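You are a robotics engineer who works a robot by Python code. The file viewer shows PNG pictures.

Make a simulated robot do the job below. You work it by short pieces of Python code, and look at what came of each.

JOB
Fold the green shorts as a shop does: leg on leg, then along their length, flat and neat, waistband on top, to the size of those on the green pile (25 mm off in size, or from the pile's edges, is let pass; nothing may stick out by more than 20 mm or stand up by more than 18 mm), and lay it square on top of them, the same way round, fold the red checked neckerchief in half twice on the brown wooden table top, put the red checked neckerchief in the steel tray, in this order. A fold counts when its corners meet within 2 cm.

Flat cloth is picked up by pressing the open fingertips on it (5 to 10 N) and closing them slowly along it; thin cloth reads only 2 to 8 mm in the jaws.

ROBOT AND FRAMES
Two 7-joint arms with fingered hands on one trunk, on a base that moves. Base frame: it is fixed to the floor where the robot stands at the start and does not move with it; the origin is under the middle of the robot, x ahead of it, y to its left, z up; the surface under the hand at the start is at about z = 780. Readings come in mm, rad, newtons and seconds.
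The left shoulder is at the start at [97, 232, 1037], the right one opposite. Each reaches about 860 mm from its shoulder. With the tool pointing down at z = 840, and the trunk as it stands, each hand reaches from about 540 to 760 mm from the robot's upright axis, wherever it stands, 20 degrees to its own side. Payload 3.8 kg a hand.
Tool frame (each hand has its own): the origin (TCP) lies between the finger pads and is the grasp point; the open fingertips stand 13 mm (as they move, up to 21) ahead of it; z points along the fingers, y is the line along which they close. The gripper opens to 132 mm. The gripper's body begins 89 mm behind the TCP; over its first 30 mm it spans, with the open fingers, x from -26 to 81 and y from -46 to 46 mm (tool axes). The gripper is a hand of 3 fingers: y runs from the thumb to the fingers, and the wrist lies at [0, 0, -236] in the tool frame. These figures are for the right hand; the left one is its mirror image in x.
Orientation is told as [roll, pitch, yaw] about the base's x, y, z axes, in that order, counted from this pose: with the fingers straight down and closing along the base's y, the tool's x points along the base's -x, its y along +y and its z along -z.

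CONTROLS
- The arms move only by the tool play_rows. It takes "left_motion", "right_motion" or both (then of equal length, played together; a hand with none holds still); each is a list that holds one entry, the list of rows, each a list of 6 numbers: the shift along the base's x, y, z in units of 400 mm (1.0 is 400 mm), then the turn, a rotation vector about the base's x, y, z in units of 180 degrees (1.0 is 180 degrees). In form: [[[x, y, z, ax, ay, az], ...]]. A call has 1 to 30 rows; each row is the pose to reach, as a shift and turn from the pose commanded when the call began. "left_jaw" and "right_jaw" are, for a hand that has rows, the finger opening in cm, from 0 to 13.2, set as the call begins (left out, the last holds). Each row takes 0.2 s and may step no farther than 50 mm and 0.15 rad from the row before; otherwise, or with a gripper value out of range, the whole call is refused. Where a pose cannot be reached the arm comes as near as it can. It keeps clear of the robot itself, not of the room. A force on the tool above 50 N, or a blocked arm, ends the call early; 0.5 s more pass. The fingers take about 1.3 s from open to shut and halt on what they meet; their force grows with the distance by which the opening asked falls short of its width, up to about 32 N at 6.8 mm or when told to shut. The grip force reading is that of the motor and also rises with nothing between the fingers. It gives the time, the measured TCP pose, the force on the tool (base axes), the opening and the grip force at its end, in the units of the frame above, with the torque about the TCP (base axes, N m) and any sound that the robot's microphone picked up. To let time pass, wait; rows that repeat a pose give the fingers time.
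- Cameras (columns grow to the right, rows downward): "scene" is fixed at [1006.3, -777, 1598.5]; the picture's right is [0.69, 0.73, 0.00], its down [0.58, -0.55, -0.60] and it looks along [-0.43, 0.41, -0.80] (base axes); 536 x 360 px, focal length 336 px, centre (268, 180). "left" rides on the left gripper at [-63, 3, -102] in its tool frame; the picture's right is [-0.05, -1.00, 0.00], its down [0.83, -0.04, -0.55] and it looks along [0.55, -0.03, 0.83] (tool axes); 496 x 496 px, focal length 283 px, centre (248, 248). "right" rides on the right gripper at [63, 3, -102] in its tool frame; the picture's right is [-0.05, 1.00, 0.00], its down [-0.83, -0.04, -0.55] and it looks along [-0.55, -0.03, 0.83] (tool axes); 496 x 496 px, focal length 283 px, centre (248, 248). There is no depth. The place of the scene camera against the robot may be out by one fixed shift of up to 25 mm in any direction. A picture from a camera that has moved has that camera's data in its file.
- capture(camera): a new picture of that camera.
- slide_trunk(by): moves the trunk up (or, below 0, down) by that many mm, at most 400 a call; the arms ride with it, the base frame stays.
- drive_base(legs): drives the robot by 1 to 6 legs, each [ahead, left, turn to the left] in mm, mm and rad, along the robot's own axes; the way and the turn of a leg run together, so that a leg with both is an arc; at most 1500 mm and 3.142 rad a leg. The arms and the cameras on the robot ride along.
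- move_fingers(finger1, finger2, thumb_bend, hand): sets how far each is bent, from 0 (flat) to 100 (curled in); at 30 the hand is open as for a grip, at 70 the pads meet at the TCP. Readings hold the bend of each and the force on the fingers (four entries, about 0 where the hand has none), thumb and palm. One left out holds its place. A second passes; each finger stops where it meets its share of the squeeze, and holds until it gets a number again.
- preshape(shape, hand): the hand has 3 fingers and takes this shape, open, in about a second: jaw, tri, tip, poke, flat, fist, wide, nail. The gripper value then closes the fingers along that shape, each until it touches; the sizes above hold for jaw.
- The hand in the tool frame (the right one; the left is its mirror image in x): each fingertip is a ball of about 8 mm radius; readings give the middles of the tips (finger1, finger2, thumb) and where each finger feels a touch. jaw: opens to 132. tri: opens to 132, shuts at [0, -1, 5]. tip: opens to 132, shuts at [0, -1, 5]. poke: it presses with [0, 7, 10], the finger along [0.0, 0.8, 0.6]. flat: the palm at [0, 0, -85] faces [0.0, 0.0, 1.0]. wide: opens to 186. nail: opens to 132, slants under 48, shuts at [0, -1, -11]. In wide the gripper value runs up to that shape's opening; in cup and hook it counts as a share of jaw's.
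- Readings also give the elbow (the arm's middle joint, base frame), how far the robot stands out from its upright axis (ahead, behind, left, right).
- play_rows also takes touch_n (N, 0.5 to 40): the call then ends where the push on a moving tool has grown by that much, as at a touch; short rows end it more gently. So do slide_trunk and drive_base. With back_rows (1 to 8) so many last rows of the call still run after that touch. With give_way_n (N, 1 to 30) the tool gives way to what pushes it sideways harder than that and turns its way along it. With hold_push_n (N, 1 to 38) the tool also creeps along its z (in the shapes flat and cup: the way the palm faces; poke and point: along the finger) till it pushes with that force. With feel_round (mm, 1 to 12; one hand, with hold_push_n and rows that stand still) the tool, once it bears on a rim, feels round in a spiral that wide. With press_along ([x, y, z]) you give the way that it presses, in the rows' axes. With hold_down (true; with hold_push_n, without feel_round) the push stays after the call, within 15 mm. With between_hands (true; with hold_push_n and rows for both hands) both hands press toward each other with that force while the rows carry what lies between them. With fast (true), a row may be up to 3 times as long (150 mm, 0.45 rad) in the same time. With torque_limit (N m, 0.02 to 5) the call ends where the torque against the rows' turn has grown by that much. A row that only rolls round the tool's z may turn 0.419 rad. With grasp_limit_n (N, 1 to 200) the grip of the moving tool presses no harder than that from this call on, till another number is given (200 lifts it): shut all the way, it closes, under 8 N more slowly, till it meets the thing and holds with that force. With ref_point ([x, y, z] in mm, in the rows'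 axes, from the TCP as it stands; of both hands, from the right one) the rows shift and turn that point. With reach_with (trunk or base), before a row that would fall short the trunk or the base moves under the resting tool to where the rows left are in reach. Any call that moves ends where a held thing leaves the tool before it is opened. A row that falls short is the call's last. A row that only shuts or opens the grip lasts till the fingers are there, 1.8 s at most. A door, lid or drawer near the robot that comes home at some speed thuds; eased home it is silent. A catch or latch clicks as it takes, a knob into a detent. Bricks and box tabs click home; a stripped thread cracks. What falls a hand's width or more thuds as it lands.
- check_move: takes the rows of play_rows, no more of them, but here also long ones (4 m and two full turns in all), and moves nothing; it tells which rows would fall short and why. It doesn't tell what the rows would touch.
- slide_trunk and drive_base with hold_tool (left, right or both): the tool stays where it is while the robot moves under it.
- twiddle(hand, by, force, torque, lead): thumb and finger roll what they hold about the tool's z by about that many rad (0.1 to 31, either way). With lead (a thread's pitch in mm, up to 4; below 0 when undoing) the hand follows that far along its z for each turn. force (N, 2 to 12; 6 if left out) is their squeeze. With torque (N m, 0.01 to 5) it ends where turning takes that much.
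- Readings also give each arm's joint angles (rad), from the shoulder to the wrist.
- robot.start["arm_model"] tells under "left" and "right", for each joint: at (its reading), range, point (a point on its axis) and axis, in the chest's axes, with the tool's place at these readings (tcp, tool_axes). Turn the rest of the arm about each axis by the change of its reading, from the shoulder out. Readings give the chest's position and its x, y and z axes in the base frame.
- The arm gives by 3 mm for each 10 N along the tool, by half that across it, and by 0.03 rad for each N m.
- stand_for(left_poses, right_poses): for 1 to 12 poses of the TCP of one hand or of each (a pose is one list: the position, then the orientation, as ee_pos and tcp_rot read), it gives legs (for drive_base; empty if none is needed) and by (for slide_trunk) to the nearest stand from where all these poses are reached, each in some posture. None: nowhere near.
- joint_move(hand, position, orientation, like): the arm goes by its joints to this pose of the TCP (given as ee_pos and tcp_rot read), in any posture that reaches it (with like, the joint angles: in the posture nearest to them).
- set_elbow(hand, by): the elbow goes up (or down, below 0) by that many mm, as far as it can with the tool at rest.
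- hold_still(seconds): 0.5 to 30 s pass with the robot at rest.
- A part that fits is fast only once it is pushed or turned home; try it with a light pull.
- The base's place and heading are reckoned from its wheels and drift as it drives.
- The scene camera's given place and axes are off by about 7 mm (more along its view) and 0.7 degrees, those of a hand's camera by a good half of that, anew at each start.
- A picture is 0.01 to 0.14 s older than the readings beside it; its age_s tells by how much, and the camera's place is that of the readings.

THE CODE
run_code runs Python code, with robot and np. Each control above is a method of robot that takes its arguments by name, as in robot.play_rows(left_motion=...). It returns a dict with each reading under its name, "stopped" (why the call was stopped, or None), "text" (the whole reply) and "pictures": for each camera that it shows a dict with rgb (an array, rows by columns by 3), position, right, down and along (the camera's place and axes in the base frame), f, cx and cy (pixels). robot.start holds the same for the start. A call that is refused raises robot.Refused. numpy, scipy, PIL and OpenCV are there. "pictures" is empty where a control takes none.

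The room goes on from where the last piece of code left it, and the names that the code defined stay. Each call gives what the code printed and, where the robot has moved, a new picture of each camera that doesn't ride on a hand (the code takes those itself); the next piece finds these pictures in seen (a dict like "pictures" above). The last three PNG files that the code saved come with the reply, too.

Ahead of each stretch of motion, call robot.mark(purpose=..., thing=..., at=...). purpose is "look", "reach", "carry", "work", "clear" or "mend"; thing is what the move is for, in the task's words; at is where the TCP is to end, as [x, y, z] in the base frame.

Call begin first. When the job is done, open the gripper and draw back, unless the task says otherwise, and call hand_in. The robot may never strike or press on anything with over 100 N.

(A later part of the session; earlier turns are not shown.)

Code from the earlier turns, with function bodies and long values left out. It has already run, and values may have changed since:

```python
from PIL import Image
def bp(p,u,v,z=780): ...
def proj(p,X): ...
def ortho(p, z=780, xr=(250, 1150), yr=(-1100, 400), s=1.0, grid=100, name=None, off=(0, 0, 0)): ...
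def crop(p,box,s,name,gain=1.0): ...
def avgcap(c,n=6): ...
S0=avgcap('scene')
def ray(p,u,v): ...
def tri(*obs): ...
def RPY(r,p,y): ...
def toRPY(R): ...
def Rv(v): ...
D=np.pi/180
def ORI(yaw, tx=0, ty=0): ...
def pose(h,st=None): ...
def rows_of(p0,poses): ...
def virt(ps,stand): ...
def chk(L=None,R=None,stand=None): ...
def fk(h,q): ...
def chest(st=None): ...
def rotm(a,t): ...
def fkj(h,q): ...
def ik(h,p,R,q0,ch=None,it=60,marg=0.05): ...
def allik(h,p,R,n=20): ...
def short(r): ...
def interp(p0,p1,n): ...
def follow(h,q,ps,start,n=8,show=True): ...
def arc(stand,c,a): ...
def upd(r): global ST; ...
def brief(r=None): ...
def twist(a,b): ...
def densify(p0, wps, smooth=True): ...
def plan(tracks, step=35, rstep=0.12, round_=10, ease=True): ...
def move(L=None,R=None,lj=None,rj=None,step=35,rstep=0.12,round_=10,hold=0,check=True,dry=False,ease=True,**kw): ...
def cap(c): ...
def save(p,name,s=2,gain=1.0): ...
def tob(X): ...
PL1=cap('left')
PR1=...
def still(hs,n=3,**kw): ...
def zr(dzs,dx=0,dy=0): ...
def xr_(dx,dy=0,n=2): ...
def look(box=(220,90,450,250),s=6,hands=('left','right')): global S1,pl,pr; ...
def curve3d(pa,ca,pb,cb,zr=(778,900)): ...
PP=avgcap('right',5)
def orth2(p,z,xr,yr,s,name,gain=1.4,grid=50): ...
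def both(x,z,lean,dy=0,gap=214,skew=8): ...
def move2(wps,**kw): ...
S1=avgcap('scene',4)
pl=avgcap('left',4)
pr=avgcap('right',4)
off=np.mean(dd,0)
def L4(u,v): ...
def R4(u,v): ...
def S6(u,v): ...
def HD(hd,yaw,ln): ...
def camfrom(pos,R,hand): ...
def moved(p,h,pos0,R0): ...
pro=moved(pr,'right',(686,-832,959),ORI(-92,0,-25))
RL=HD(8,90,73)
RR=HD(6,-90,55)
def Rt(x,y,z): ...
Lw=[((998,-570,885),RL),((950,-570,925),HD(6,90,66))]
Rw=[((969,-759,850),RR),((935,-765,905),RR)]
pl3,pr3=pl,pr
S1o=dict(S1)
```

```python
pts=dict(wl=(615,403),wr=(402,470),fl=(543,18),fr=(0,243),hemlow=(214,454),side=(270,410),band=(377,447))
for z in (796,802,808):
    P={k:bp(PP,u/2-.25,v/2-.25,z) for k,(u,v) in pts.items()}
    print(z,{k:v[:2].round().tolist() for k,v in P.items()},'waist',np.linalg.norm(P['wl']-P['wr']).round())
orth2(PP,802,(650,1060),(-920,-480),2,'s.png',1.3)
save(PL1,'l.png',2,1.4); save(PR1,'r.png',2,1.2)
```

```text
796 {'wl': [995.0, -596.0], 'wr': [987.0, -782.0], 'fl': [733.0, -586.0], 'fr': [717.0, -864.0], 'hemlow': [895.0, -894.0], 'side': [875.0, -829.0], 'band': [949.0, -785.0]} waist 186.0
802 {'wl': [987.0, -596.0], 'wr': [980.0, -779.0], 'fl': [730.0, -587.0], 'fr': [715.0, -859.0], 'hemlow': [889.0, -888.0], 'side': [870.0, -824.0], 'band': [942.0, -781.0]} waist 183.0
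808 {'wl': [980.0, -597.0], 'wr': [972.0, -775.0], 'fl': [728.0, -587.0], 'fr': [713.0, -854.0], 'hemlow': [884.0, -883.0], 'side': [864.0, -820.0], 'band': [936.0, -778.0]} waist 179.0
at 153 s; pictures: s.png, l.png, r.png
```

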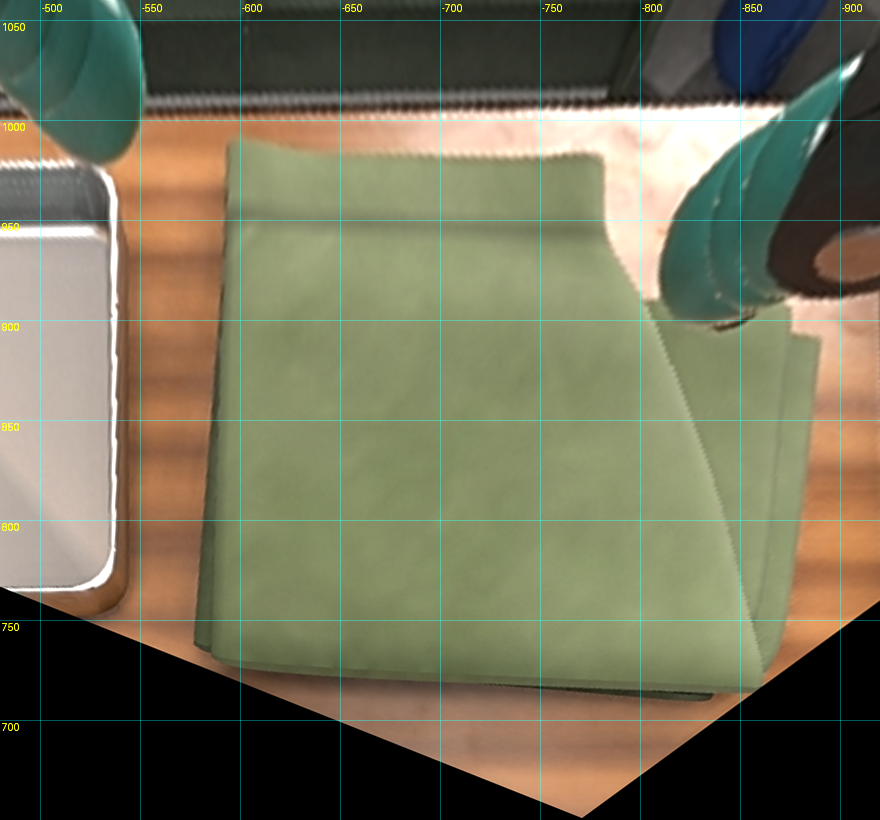

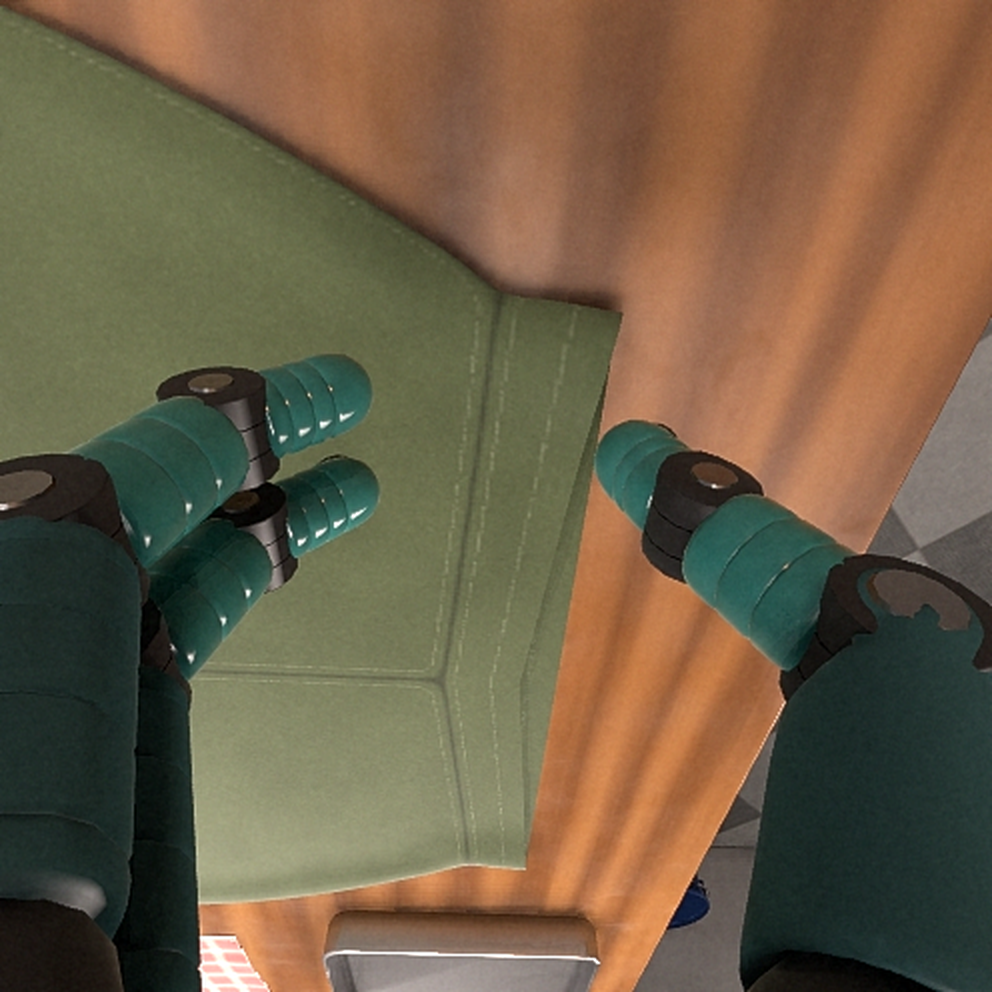

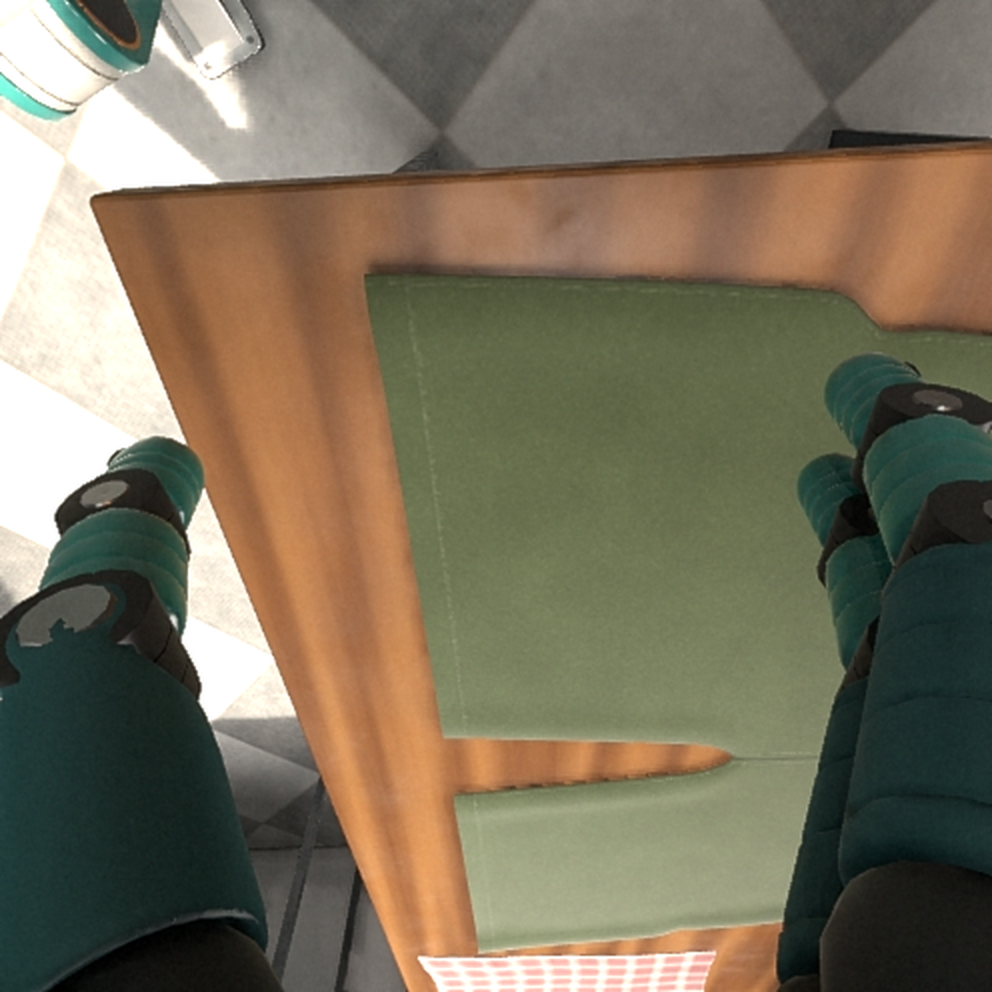

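```python
for z in (782,786):
    a=bp(PL1,311,156.5,z); b=bp(PL1,263,434.5,z); c=bp(PL1,221,341,z); print(z,a.round(),b.round(),c.round(),np.linalg.norm(a-b).round(), np.linalg.norm(bp(PL1,249,145,z)-c).round())
    a=bp(PR1,183,136.5,z); b=bp(PR1,221.5,369,z); c=bp(PR1,227,397,z); d=bp(PR1,239,475,z); print(a.round(),b.round(),c.round(),d.round())
orth2(S0,783,(330,1060),(-960,300),1,'s.png',1.2)
orth2(pr3,815,(780,1060),(-920,-640),3,'r.png',1.2)
```

```text
782 [910. 129. 782.] [ 910. -285.  782.] [847. -73. 782.] 414.0 208.0
[430. 248. 782.] [428. -29. 782.] [429. -94. 782.] [ 426. -373.  782.]
786 [910. 130. 786.] [ 909. -276.  786.] [848. -67. 786.] 406.0 203.0
[431. 249. 786.] [429. -23. 786.] [430. -87. 786.] [ 427. -361.  786.]
at 153 s; pictures: s.png, r.png
```

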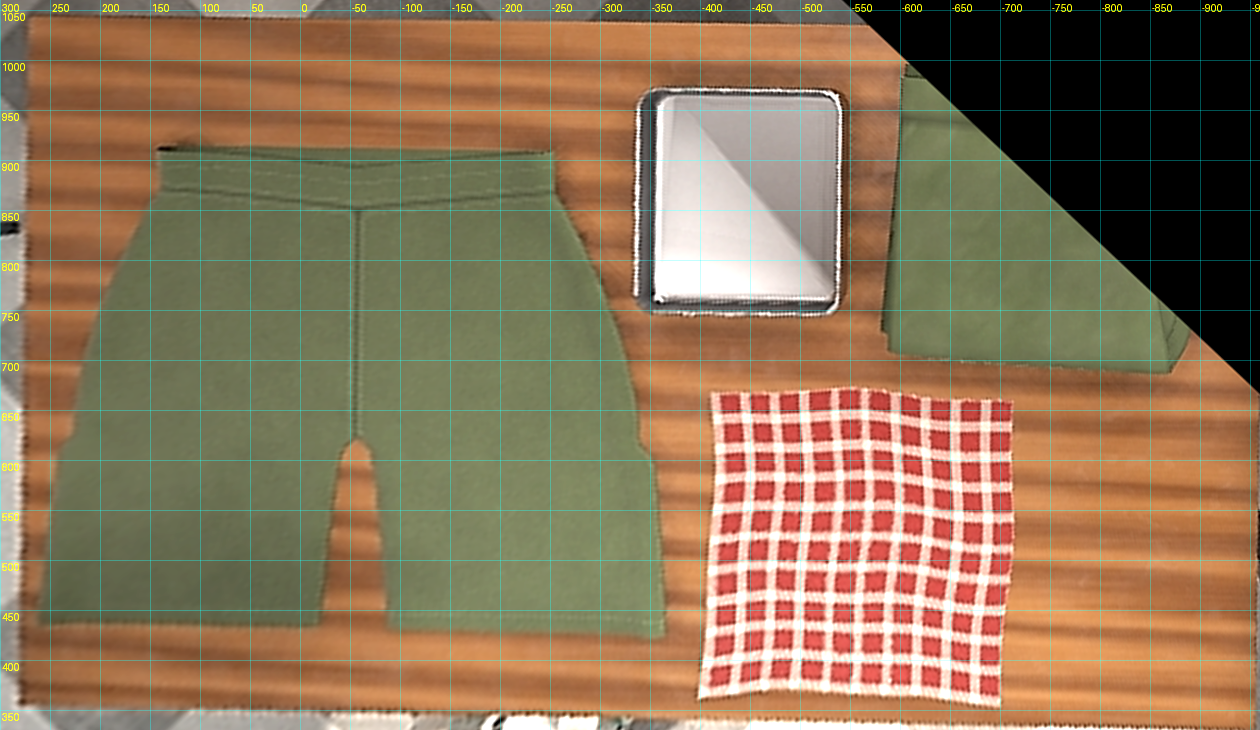

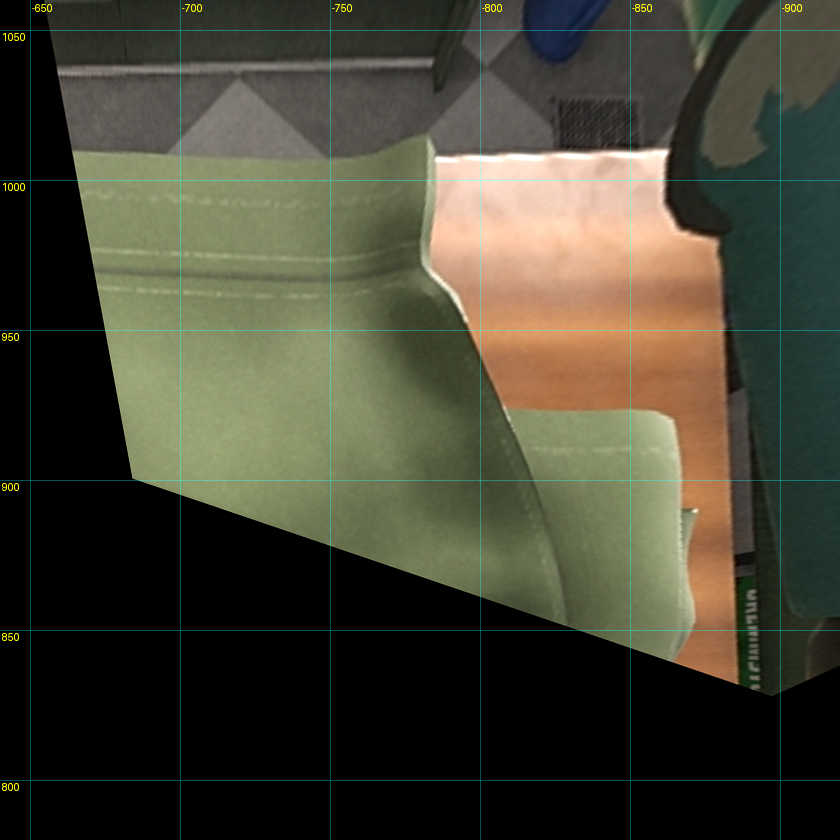

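```python
Rw=[((915,-800,945),HD(12,-45,55)),((895,-850,950),HD(22,25,58)),((875,-880,885),HD(35,90,65))]
Lw=[((925,-570,915),HD(6,90,68)),((900,-570,910),HD(6,90,70)),((880,-570,905),HD(6,90,72))]
robot.mark(purpose='look',thing='green shorts',at=[875,-880,885])
r=move(L=Lw,R=Rw,rstep=0.14)
if r is not None:
    pl=avgcap('left',4); pr=avgcap('right',4); save(pl,'l.png',2,1.4); save(pr,'r.png',2,1.3)
```

```text
stopped: None | t 158.3 []
left [879.8, -570.2, 903.8] [-72.1  -0.4  95.7] F [1.7, 1.7, 3.0] open 0.0 gf 0.1 ff [0.1, 0.1, 0.1, 0.0, 0.0, 0.1] q [ 2.28  0.91 -1.93  1.6  -2.74  1.07  1.94]
right [874.9, -880.1, 884.1] [-6.520e+01 -1.000e-01  1.253e+02] F [2.1, 1.5, 0.8] open 0.0 gf 0.1 ff [0.0, 0.0, 0.0, 0.1, 0.1, 0.0] q [ 2.27  1.16 -2.06  1.4   0.84  0.09 -2.03]
base [99.8, -704.9, -0.015] chest [149.2, -706.1, 1023.5]
at 158 s; pictures: scene, l.png, r.png
```

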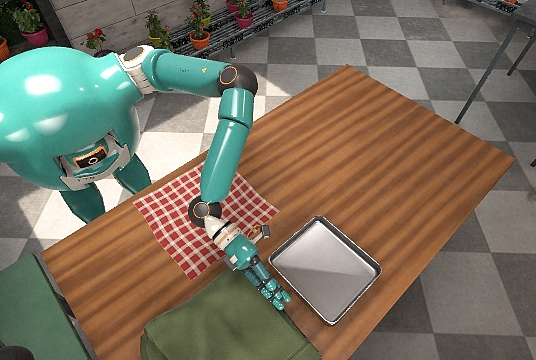

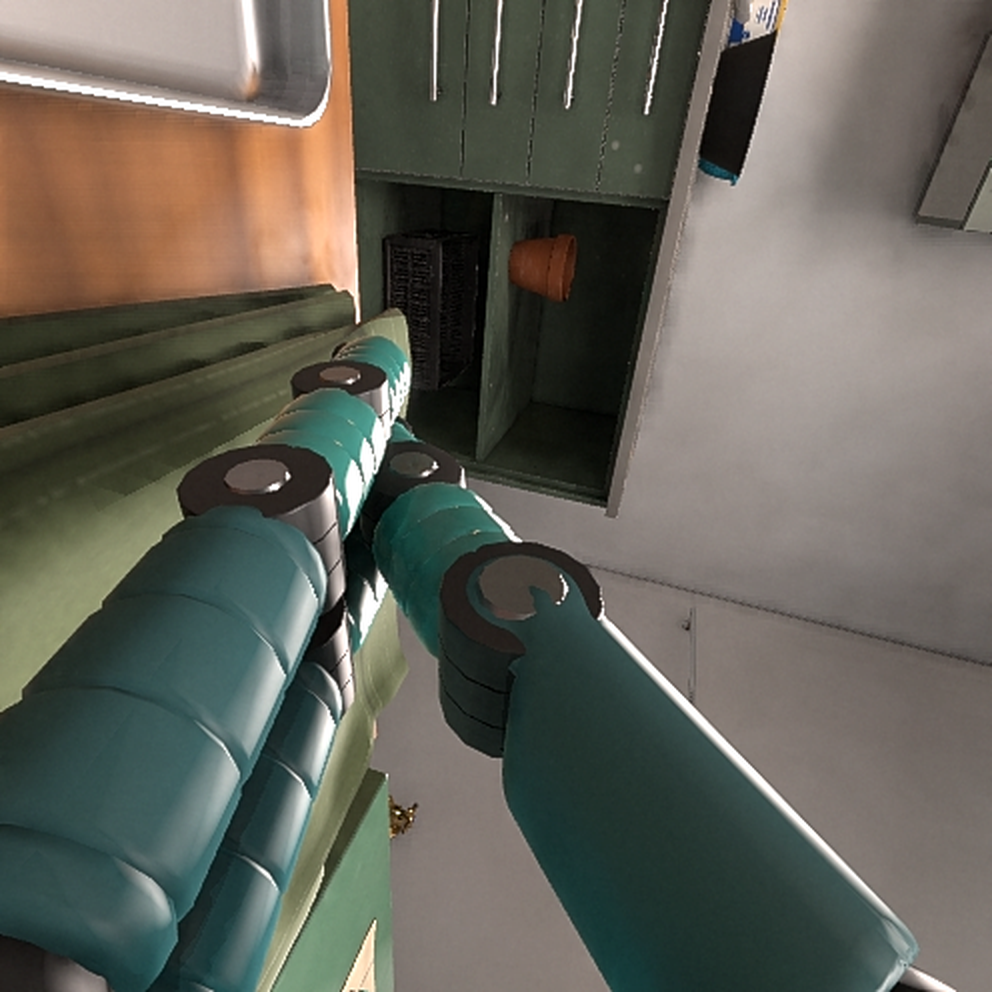

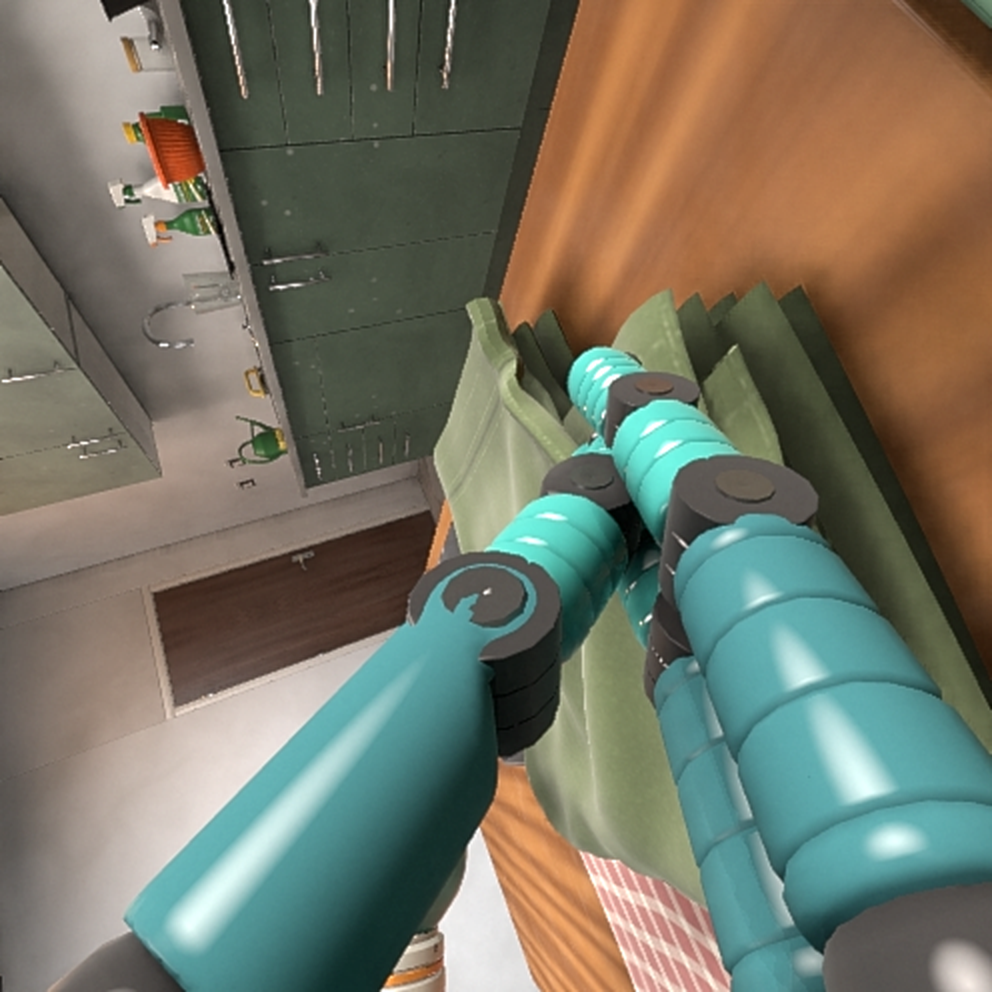

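```python
pl4,pr4=pl,pr
im=Image.fromarray(np.clip(pr['rgb'][125:275,200:430]*1.4,0,255).astype('u1')).resize((230*6,150*6),Image.BICUBIC); im.save('r.png')
crop(pl,(120,120,230,230),8,'l.png',1.8)
print('waist corner',tri((pr,234,151),(pr3,222.5,195)))
print('hem1',tri((pr,335,145),(pr3,141,338)),'hem2',tri((pr,369,172),(pr3,101,379.5)))
for n,(u,v) in dict(pw1=(262,161),pw2=(276,155),h1=(348,146),h2=(366,146),h3=(382,141),h4=(401,143)).items():
    print(n,[bp(pr,u,v,z).round().tolist() for z in (785,790,795,800,805)])
print('fold tip',tri((pl,199,154.5),(pl3,149,163)), tri((pl,199,154.5),(pl3,149,163),(pr,217,229)),'pile tip',tri((pl,174,146),(pl3,114,146)))
```

```text
waist corner (array([1002.7, -778.3,  824.1]), [0.0, 0.0])
hem1 (array([ 922.8, -869.2,  807. ]), [2.3, 2.3]) hem2 (array([ 891.8, -880.5,  807.3]), [0.1, 0.1])
pw1 [[1006.0, -750.0, 785.0], [1000.0, -758.0, 790.0], [994.0, -767.0, 795.0], [988.0, -775.0, 800.0], [981.0, -784.0, 805.0]]
pw2 [[989.0, -779.0, 785.0], [983.0, -786.0, 790.0], [978.0, -794.0, 795.0], [972.0, -801.0, 800.0], [967.0, -809.0, 805.0]]
h1 [[927.0, -857.0, 785.0], [923.0, -862.0, 790.0], [920.0, -867.0, 795.0], [917.0, -871.0, 800.0], [913.0, -876.0, 805.0]]
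h2 [[916.0, -869.0, 785.0], [913.0, -873.0, 790.0], [910.0, -877.0, 795.0], [907.0, -881.0, 800.0], [904.0, -886.0, 805.0]]
h3 [[910.0, -879.0, 785.0], [907.0, -883.0, 790.0], [904.0, -887.0, 795.0], [902.0, -891.0, 800.0], [899.0, -895.0, 805.0]]
h4 [[900.0, -888.0, 785.0], [898.0, -891.0, 790.0], [895.0, -895.0, 795.0], [893.0, -898.0, 800.0], [891.0, -902.0, 805.0]]
fold tip (array([1005.4, -565.2,  819. ]), [0.0, 0.0]) (array([1021.7, -569.2,  809.6]), [1.3, 3.8, 2.7]) pile tip (array([ 992.6, -557. ,  802.5]), [1.6, 1.6])
at 158 s; pictures: r.png, l.png
```

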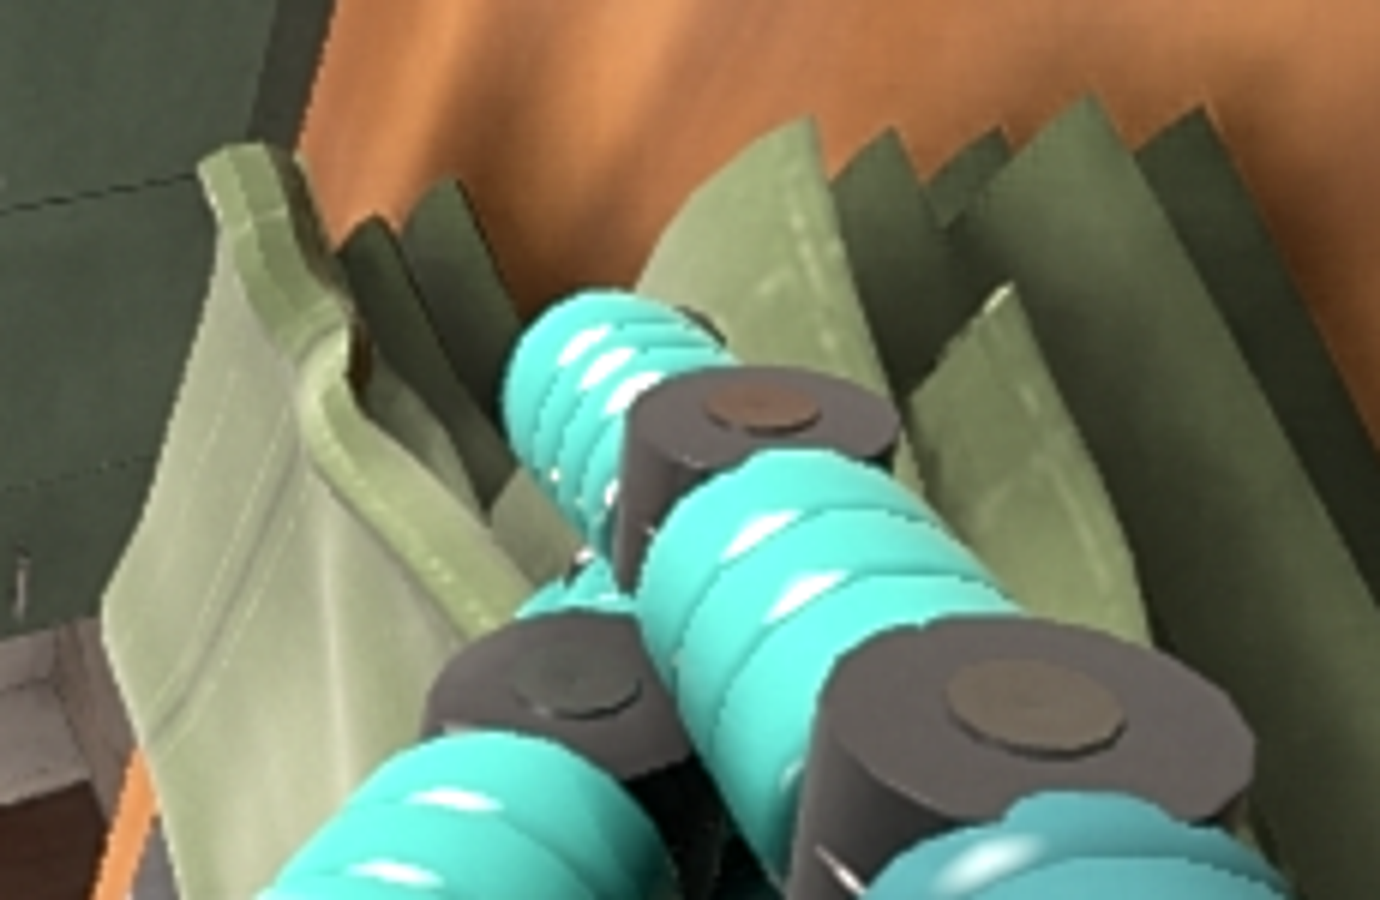

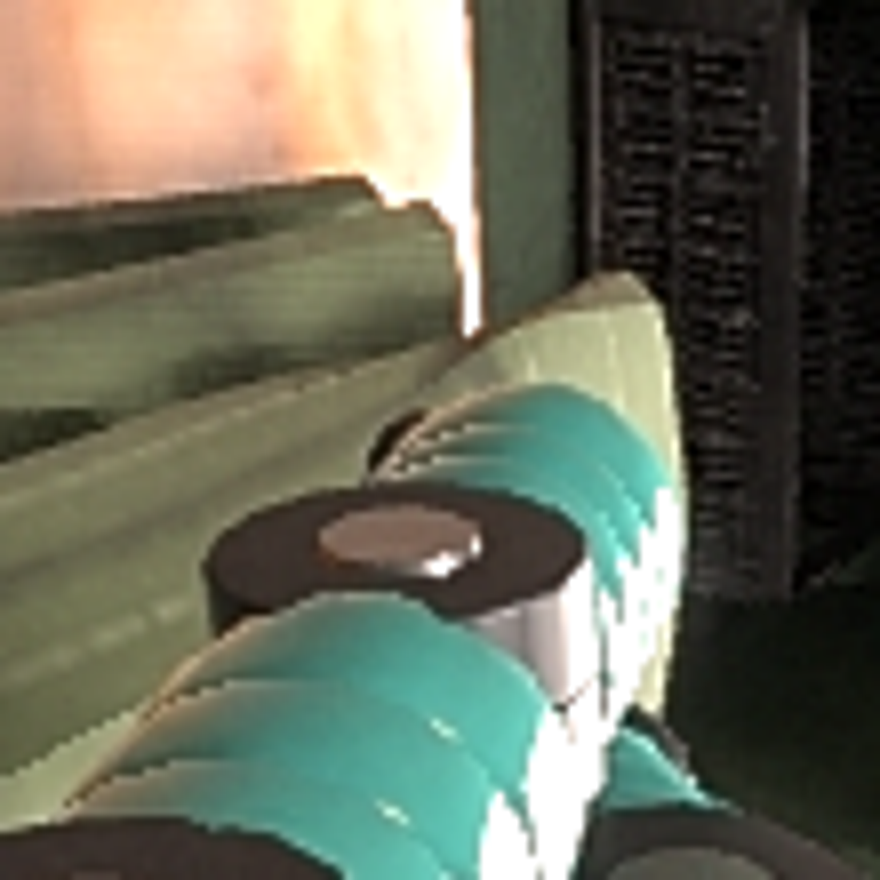

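```python
def hit(p,u,v,ax,val):
    o,d=ray(p,u,v); return (o+d*(val-o[ax])/d[ax]).round()
for (u,v) in [(217,229),(222,246),(228,268),(264,385),(268,398),(278,414),(291,425)]:
    print((u,v),hit(pr,u,v,1,-585),hit(pr,u,v,1,-600))
for (u,v) in [(310,431),(330,440),(348,450)]:
    print((u,v),hit(pr,u,v,0,745),hit(pr,u,v,0,755))
for (u,v) in [(250,190),(253,200),(265,215),(278,230)]:
    print('side edge',(u,v),hit(pr,u,v,1,-780),hit(pr,u,v,1,-795),hit(pr,u,v,1,-810))
crop(pr,(230,300,380,470),6,'r.png',1.4)
S1=avgcap('scene',4); crop(S1,(130,245,340,360),6,'s.png',1.6)
```

```text
(217, 229) [1017. -585.  816.] [1010. -600.  820.]
(222, 246) [ 987. -585.  818.] [ 981. -600.  822.]
(228, 268) [ 950. -585.  822.] [ 946. -600.  826.]
(264, 385) [ 783. -585.  834.] [ 785. -600.  838.]
(268, 398) [ 767. -585.  836.] [ 769. -600.  839.]
(278, 414) [ 745. -585.  831.] [ 749. -600.  834.]
(291, 425) [ 727. -585.  820.] [ 731. -600.  824.]
(310, 431) [ 745. -695.  834.] [ 755. -727.  844.]
(330, 440) [ 745. -735.  834.] [ 755. -763.  844.]
(348, 450) [ 745. -765.  835.] [ 755. -789.  845.]
side edge (250, 190) [ 957. -780.  827.] [ 948. -795.  834.] [ 939. -810.  841.]
side edge (253, 200) [ 946. -780.  828.] [ 938. -795.  835.] [ 930. -810.  842.]
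side edge (265, 215) [ 929. -780.  824.] [ 922. -795.  831.] [ 916. -810.  838.]
side edge (278, 230) [ 913. -780.  819.] [ 907. -795.  826.] [ 901. -810.  834.]
at 158 s; pictures: r.png, s.png
```

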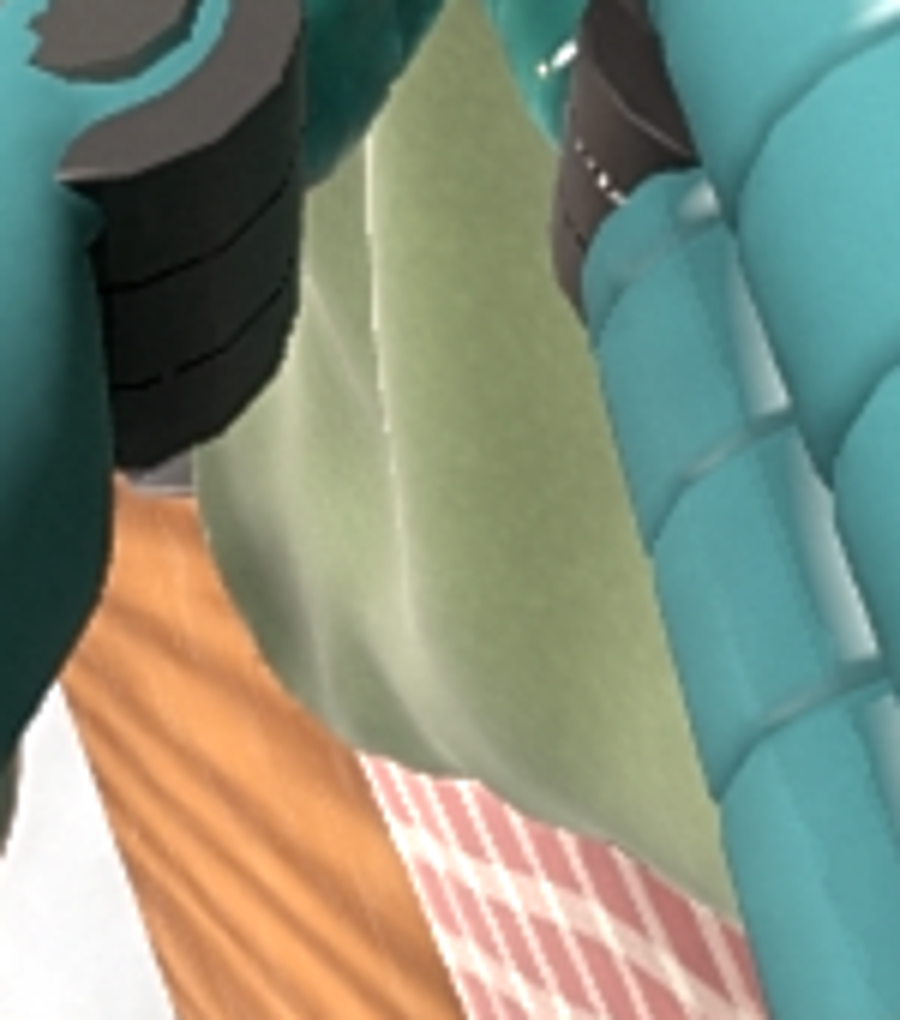

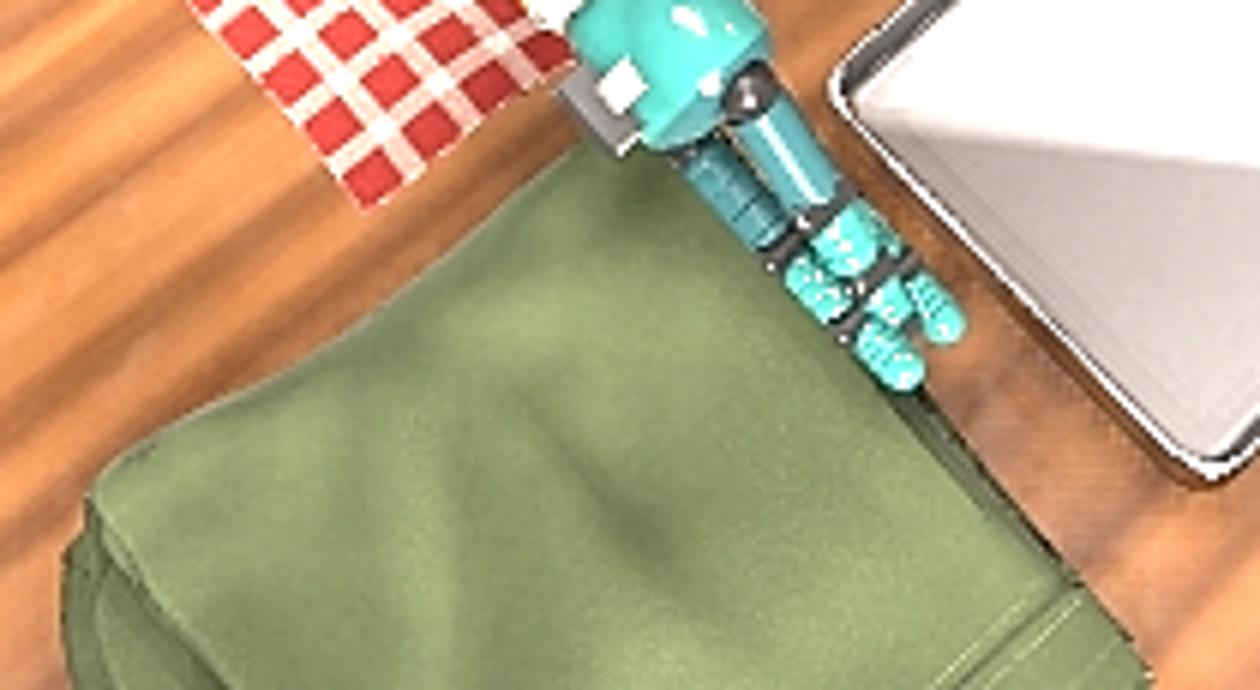

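```python
def PAT(cx,cy,hd,z,ln=73): 
    return (np.array([cx+20*np.cos(hd*D),cy+20*np.sin(hd*D),z]),HD(hd,90,ln))
A_L=lambda z:PAT(880,-578,8,z); A_R=lambda z:PAT(978,-770,18,z)
B_L=lambda z:PAT(748,-588,-25,z,70); B_R=lambda z:PAT(738,-806,25,z,70)
C_L=lambda z:PAT(745,-650,-30,z,70); C_R=lambda z:PAT(740,-748,30,z,70)
move(L=[A_L(897),A_L(890),A_L(850)],R=[((930,-830,905),HD(28,90,69)),A_R(892),A_R(840)],dry=True)
print(chk.__doc__)
move(L=[A_L(850),A_L(895),B_L(895),B_L(850),C_L(890),C_L(850)],R=[A_R(890),A_R(895),B_R(895),B_R(850),C_R(890),C_R(850)],dry=True,step=45)
```

```text
CHECK 8 rows: every row is in reach
None
CHECK 15 rows: left hand would fall short: row 8, 9, 10, 11, 12, 13 (row 8: joint 5 at its end (1 is at the shoulder); short by 18.0 mm and 0.087 rad; another posture of the arm reaches the last pose; with reach_with the robot looks for a place from which the rows are in reach)
at 158 s; pictures: scene
```

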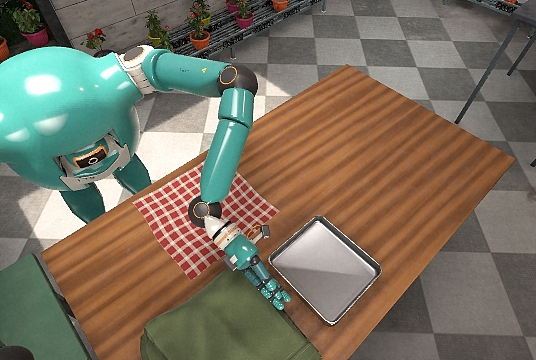

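```python
B_L=lambda z:PAT(750,-588,4,z,68); B_R=lambda z:PAT(742,-735,8,z,68)
C_L=lambda z:PAT(745,-660,0,z,68); C_R=lambda z:PAT(738,-806,8,z,68)
move(L=[A_L(850),A_L(895),B_L(895),B_L(850),C_L(890),C_L(850)],R=[A_R(890),A_R(895),B_R(895),B_R(850),C_R(890),C_R(850)],dry=True,step=45)
robot.mark(purpose='work',thing='green shorts',at=[997,-764,842])
r=move(L=[A_L(897),A_L(890),A_L(857)],R=[((930,-830,905),HD(28,90,69)),A_R(892),A_R(849)])
r=still(('left','right'),5,hold_push_n=14,press_along=[0,0,-1])
pl=cap('left');pr=cap('right'); save(pr,'r.png',2,1.3)
```

```text
CHECK 15 rows: every row is in reach
stopped: None | t 160.5 []
left [899.7, -575.1, 857.7] [-72.9   0.4  98.1] F [1.9, 1.8, 3.4] open 0.0 gf 0.0 ff [0.0, 0.1, 0.0, 0.1, 0.0, 0.0] q [ 2.18  0.8  -1.93  1.44 -2.8   1.06  2.02]
right [996.7, -763.8, 849.2] [-7.26e+01 -1.00e-01  1.08e+02] F [2.0, 1.1, 0.6] open 0.0 gf 0.2 ff [0.0, 0.1, 0.0, 0.1, 0.0, 0.0] q [ 1.95  0.52 -1.52  0.62  0.53 -0.2  -1.92]
base [99.7, -704.9, -0.015] chest [148.9, -706.2, 1025.2]
stopped: None | t 162.1 []
left [898.7, -575.5, 848.0] [-73.1   0.6  98.1] F [2.2, 0.3, 8.4] open 0.0 gf 0.2 ff [0.0, 0.0, 0.0, 0.0, 0.1, 0.0] q [ 2.15  0.79 -1.93  1.42 -2.83  1.06  2.04]
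right [996.0, -764.0, 840.6] [-72.7  -0.2 108. ] F [0.4, 0.7, 12.9] open 0.0 gf 0.0 ff [0.1, 0.1, 0.0, 0.0, 0.0, 0.1] q [ 1.93  0.49 -1.51  0.58  0.5  -0.18 -1.91]
base [99.8, -704.9, -0.015] chest [147.1, -706.4, 1025.4]
at 162 s; pictures: scene, r.png
```

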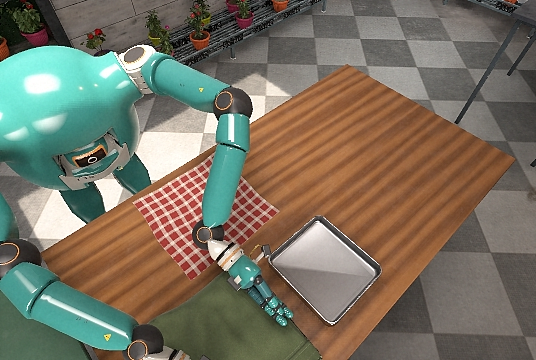

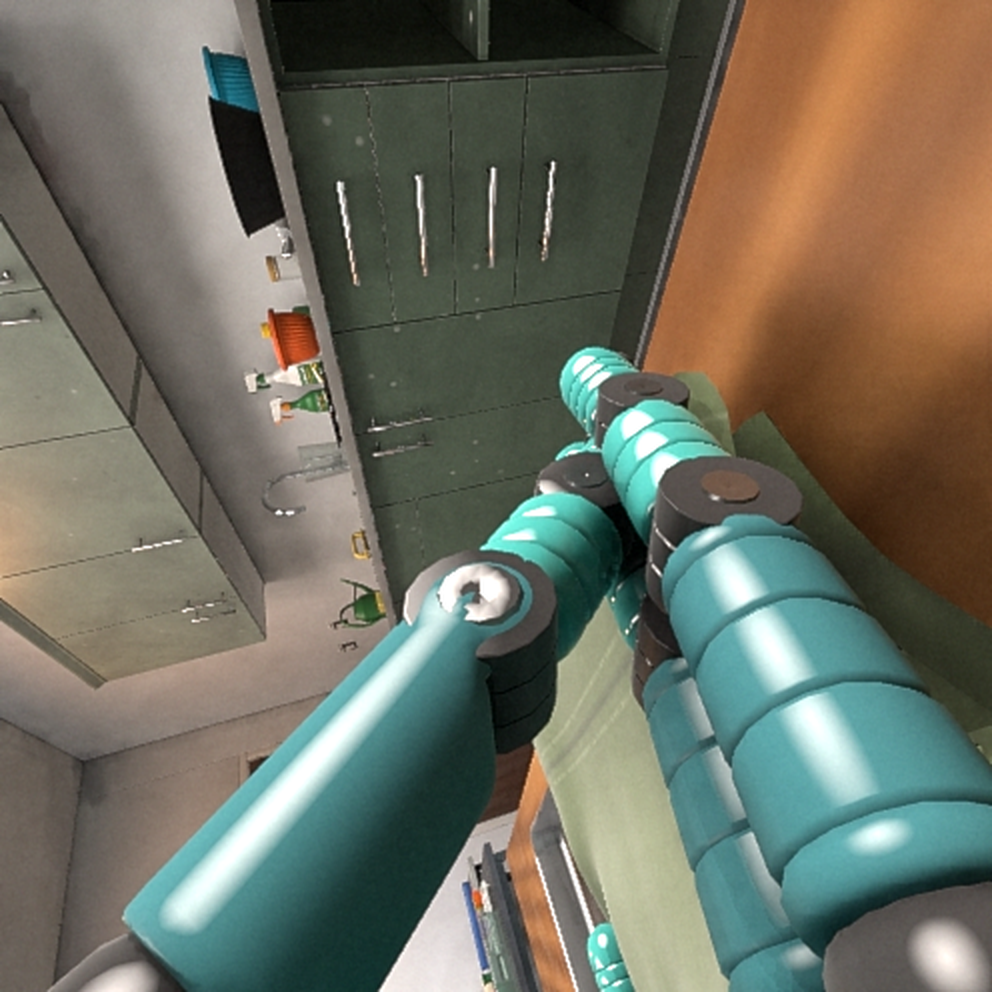

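```python
robot.mark(purpose='work',thing='green shorts',at=[770,-587,852])
r=move(L=[A_L(898),B_L(902),B_L(868)],R=[A_R(898),B_R(902),B_R(868)],step=42)
r=still(('left','right'),5,hold_push_n=14,press_along=[0,0,-1])
robot.mark(purpose='work',thing='green shorts',at=[765,-660,852])
r=move(L=[B_L(895),C_L(895),C_L(864)],R=[B_R(895),C_R(895),C_R(864)],step=35)
r=still(('left','right'),5,hold_push_n=14,press_along=[0,0,-1])
```

```text
stopped: None | t 164.4 []
left [771.2, -585.9, 864.3] [-67.8  -0.3  93.9] F [1.6, 1.5, 3.6] open 0.0 gf 0.1 ff [0.1, 0.1, 0.0, 0.0, 0.0, 0.0] q [ 2.28  0.98 -1.95  2.   -2.77  1.32  2.07]
right [761.9, -731.8, 861.0] [-68.5   0.3  97.9] F [2.5, 0.9, 1.0] open 0.0 gf 0.0 ff [0.0, 0.0, 0.0, 0.0, 0.1, 0.0] q [ 1.86  0.84 -1.39  1.93  0.21 -1.33 -1.52]
base [99.8, -704.9, -0.015] chest [148.8, -706.3, 1025.2]
stopped: None | t 165.9 []
left [770.8, -585.7, 852.6] [-67.7  -0.3  93.9] F [1.1, 1.5, 5.9] open 0.0 gf 0.1 ff [0.0, 0.1, 0.0, 0.0, 0.1, 0.1] q [ 2.25  0.97 -1.95  1.99 -2.79  1.32  2.08]
right [762.7, -731.9, 850.3] [-68.6   0.2  97.9] F [2.5, 1.4, 6.7] open 0.0 gf 0.0 ff [0.0, 0.1, 0.1, 0.1, 0.0, 0.0] q [ 1.84  0.83 -1.4   1.92  0.18 -1.32 -1.51]
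base [99.8, -704.9, -0.015] chest [148.6, -706.4, 1025.2]
stopped: None | t 167.7 []
left [765.7, -660.0, 863.2] [-68.1  -0.2  90.3] F [1.5, 1.7, 3.1] open 0.0 gf 0.1 ff [0.0, 0.0, 0.0, 0.0, 0.1, 0.1] q [ 2.27  0.81 -1.89  1.92 -2.73  1.36  2.06]
right [757.6, -802.6, 860.2] [-67.6  -0.2  97.9] F [2.3, 0.8, 0.5] open 0.0 gf 0.0 ff [0.0, 0.0, 0.1, 0.1, 0.0, 0.1] q [ 1.8   1.05 -1.36  2.05  0.22 -1.23 -1.53]
base [99.7, -704.9, -0.015] chest [149.1, -706.3, 1024.7]
stopped: None | t 169.2 []
left [764.1, -660.4, 852.1] [-68.3  -0.1  90.3] F [2.0, 1.7, 8.5] open 0.0 gf 0.1 ff [0.1, 0.1, 0.0, 0.1, 0.0, 0.0] q [ 2.25  0.8  -1.9   1.92 -2.76  1.37  2.07]
right [756.4, -802.9, 846.4] [-67.9  -0.2  98. ] F [-0.6, 0.3, 10.1] open 0.0 gf 0.0 ff [0.0, 0.0, 0.0, 0.1, 0.0, 0.1] q [ 1.77  1.04 -1.37  2.04  0.17 -1.22 -1.52]
base [99.7, -704.9, -0.015] chest [147.8, -706.1, 1024.8]
at 169 s; pictures: scene
```

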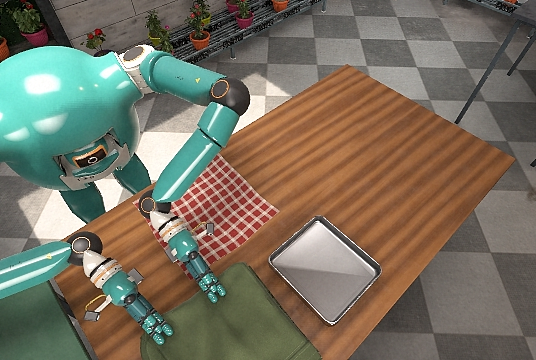

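```python
robot.mark(purpose='clear',thing='green shorts',at=[660,-540,905])
r=move(L=[C_L(900),((660,-540,905),HD(0,90,55))],R=[C_R(900),((665,-860,905),HD(5,90,55))],step=38)
r=upd(robot.preshape(shape='jaw',hand='left')); r=upd(robot.preshape(shape='jaw',hand='right'))
S1=avgcap('scene',4); pl=avgcap('left',4); pr=avgcap('right',4)
save(pl,'l.png',2,1.5); save(pr,'r.png',2,1.3); crop(S1,(130,245,340,360),6,'s.png',1.6)
```

```text
stopped: None | t 171.1 []
left [661.0, -540.0, 902.0] [-54.9  -0.2  89.8] F [2.0, 1.5, 3.0] open 0.0 gf 0.0 ff [0.1, 0.1, 0.1, 0.0, 0.0, 0.0] q [ 2.45  1.33 -1.9   2.41 -2.46  1.29  1.87]
right [665.4, -860.3, 900.5] [-54.7   0.4  94.9] F [2.7, 0.7, 0.4] open 0.0 gf 0.2 ff [0.0, 0.0, 0.0, 0.0, 0.0, 0.1] q [ 1.91  1.31 -1.26  2.38  0.67 -1.4  -1.6 ]
base [99.8, -704.9, -0.015] chest [149.2, -706.3, 1024.8]
at 173 s; pictures: scene, l.png, r.png, s.png
```

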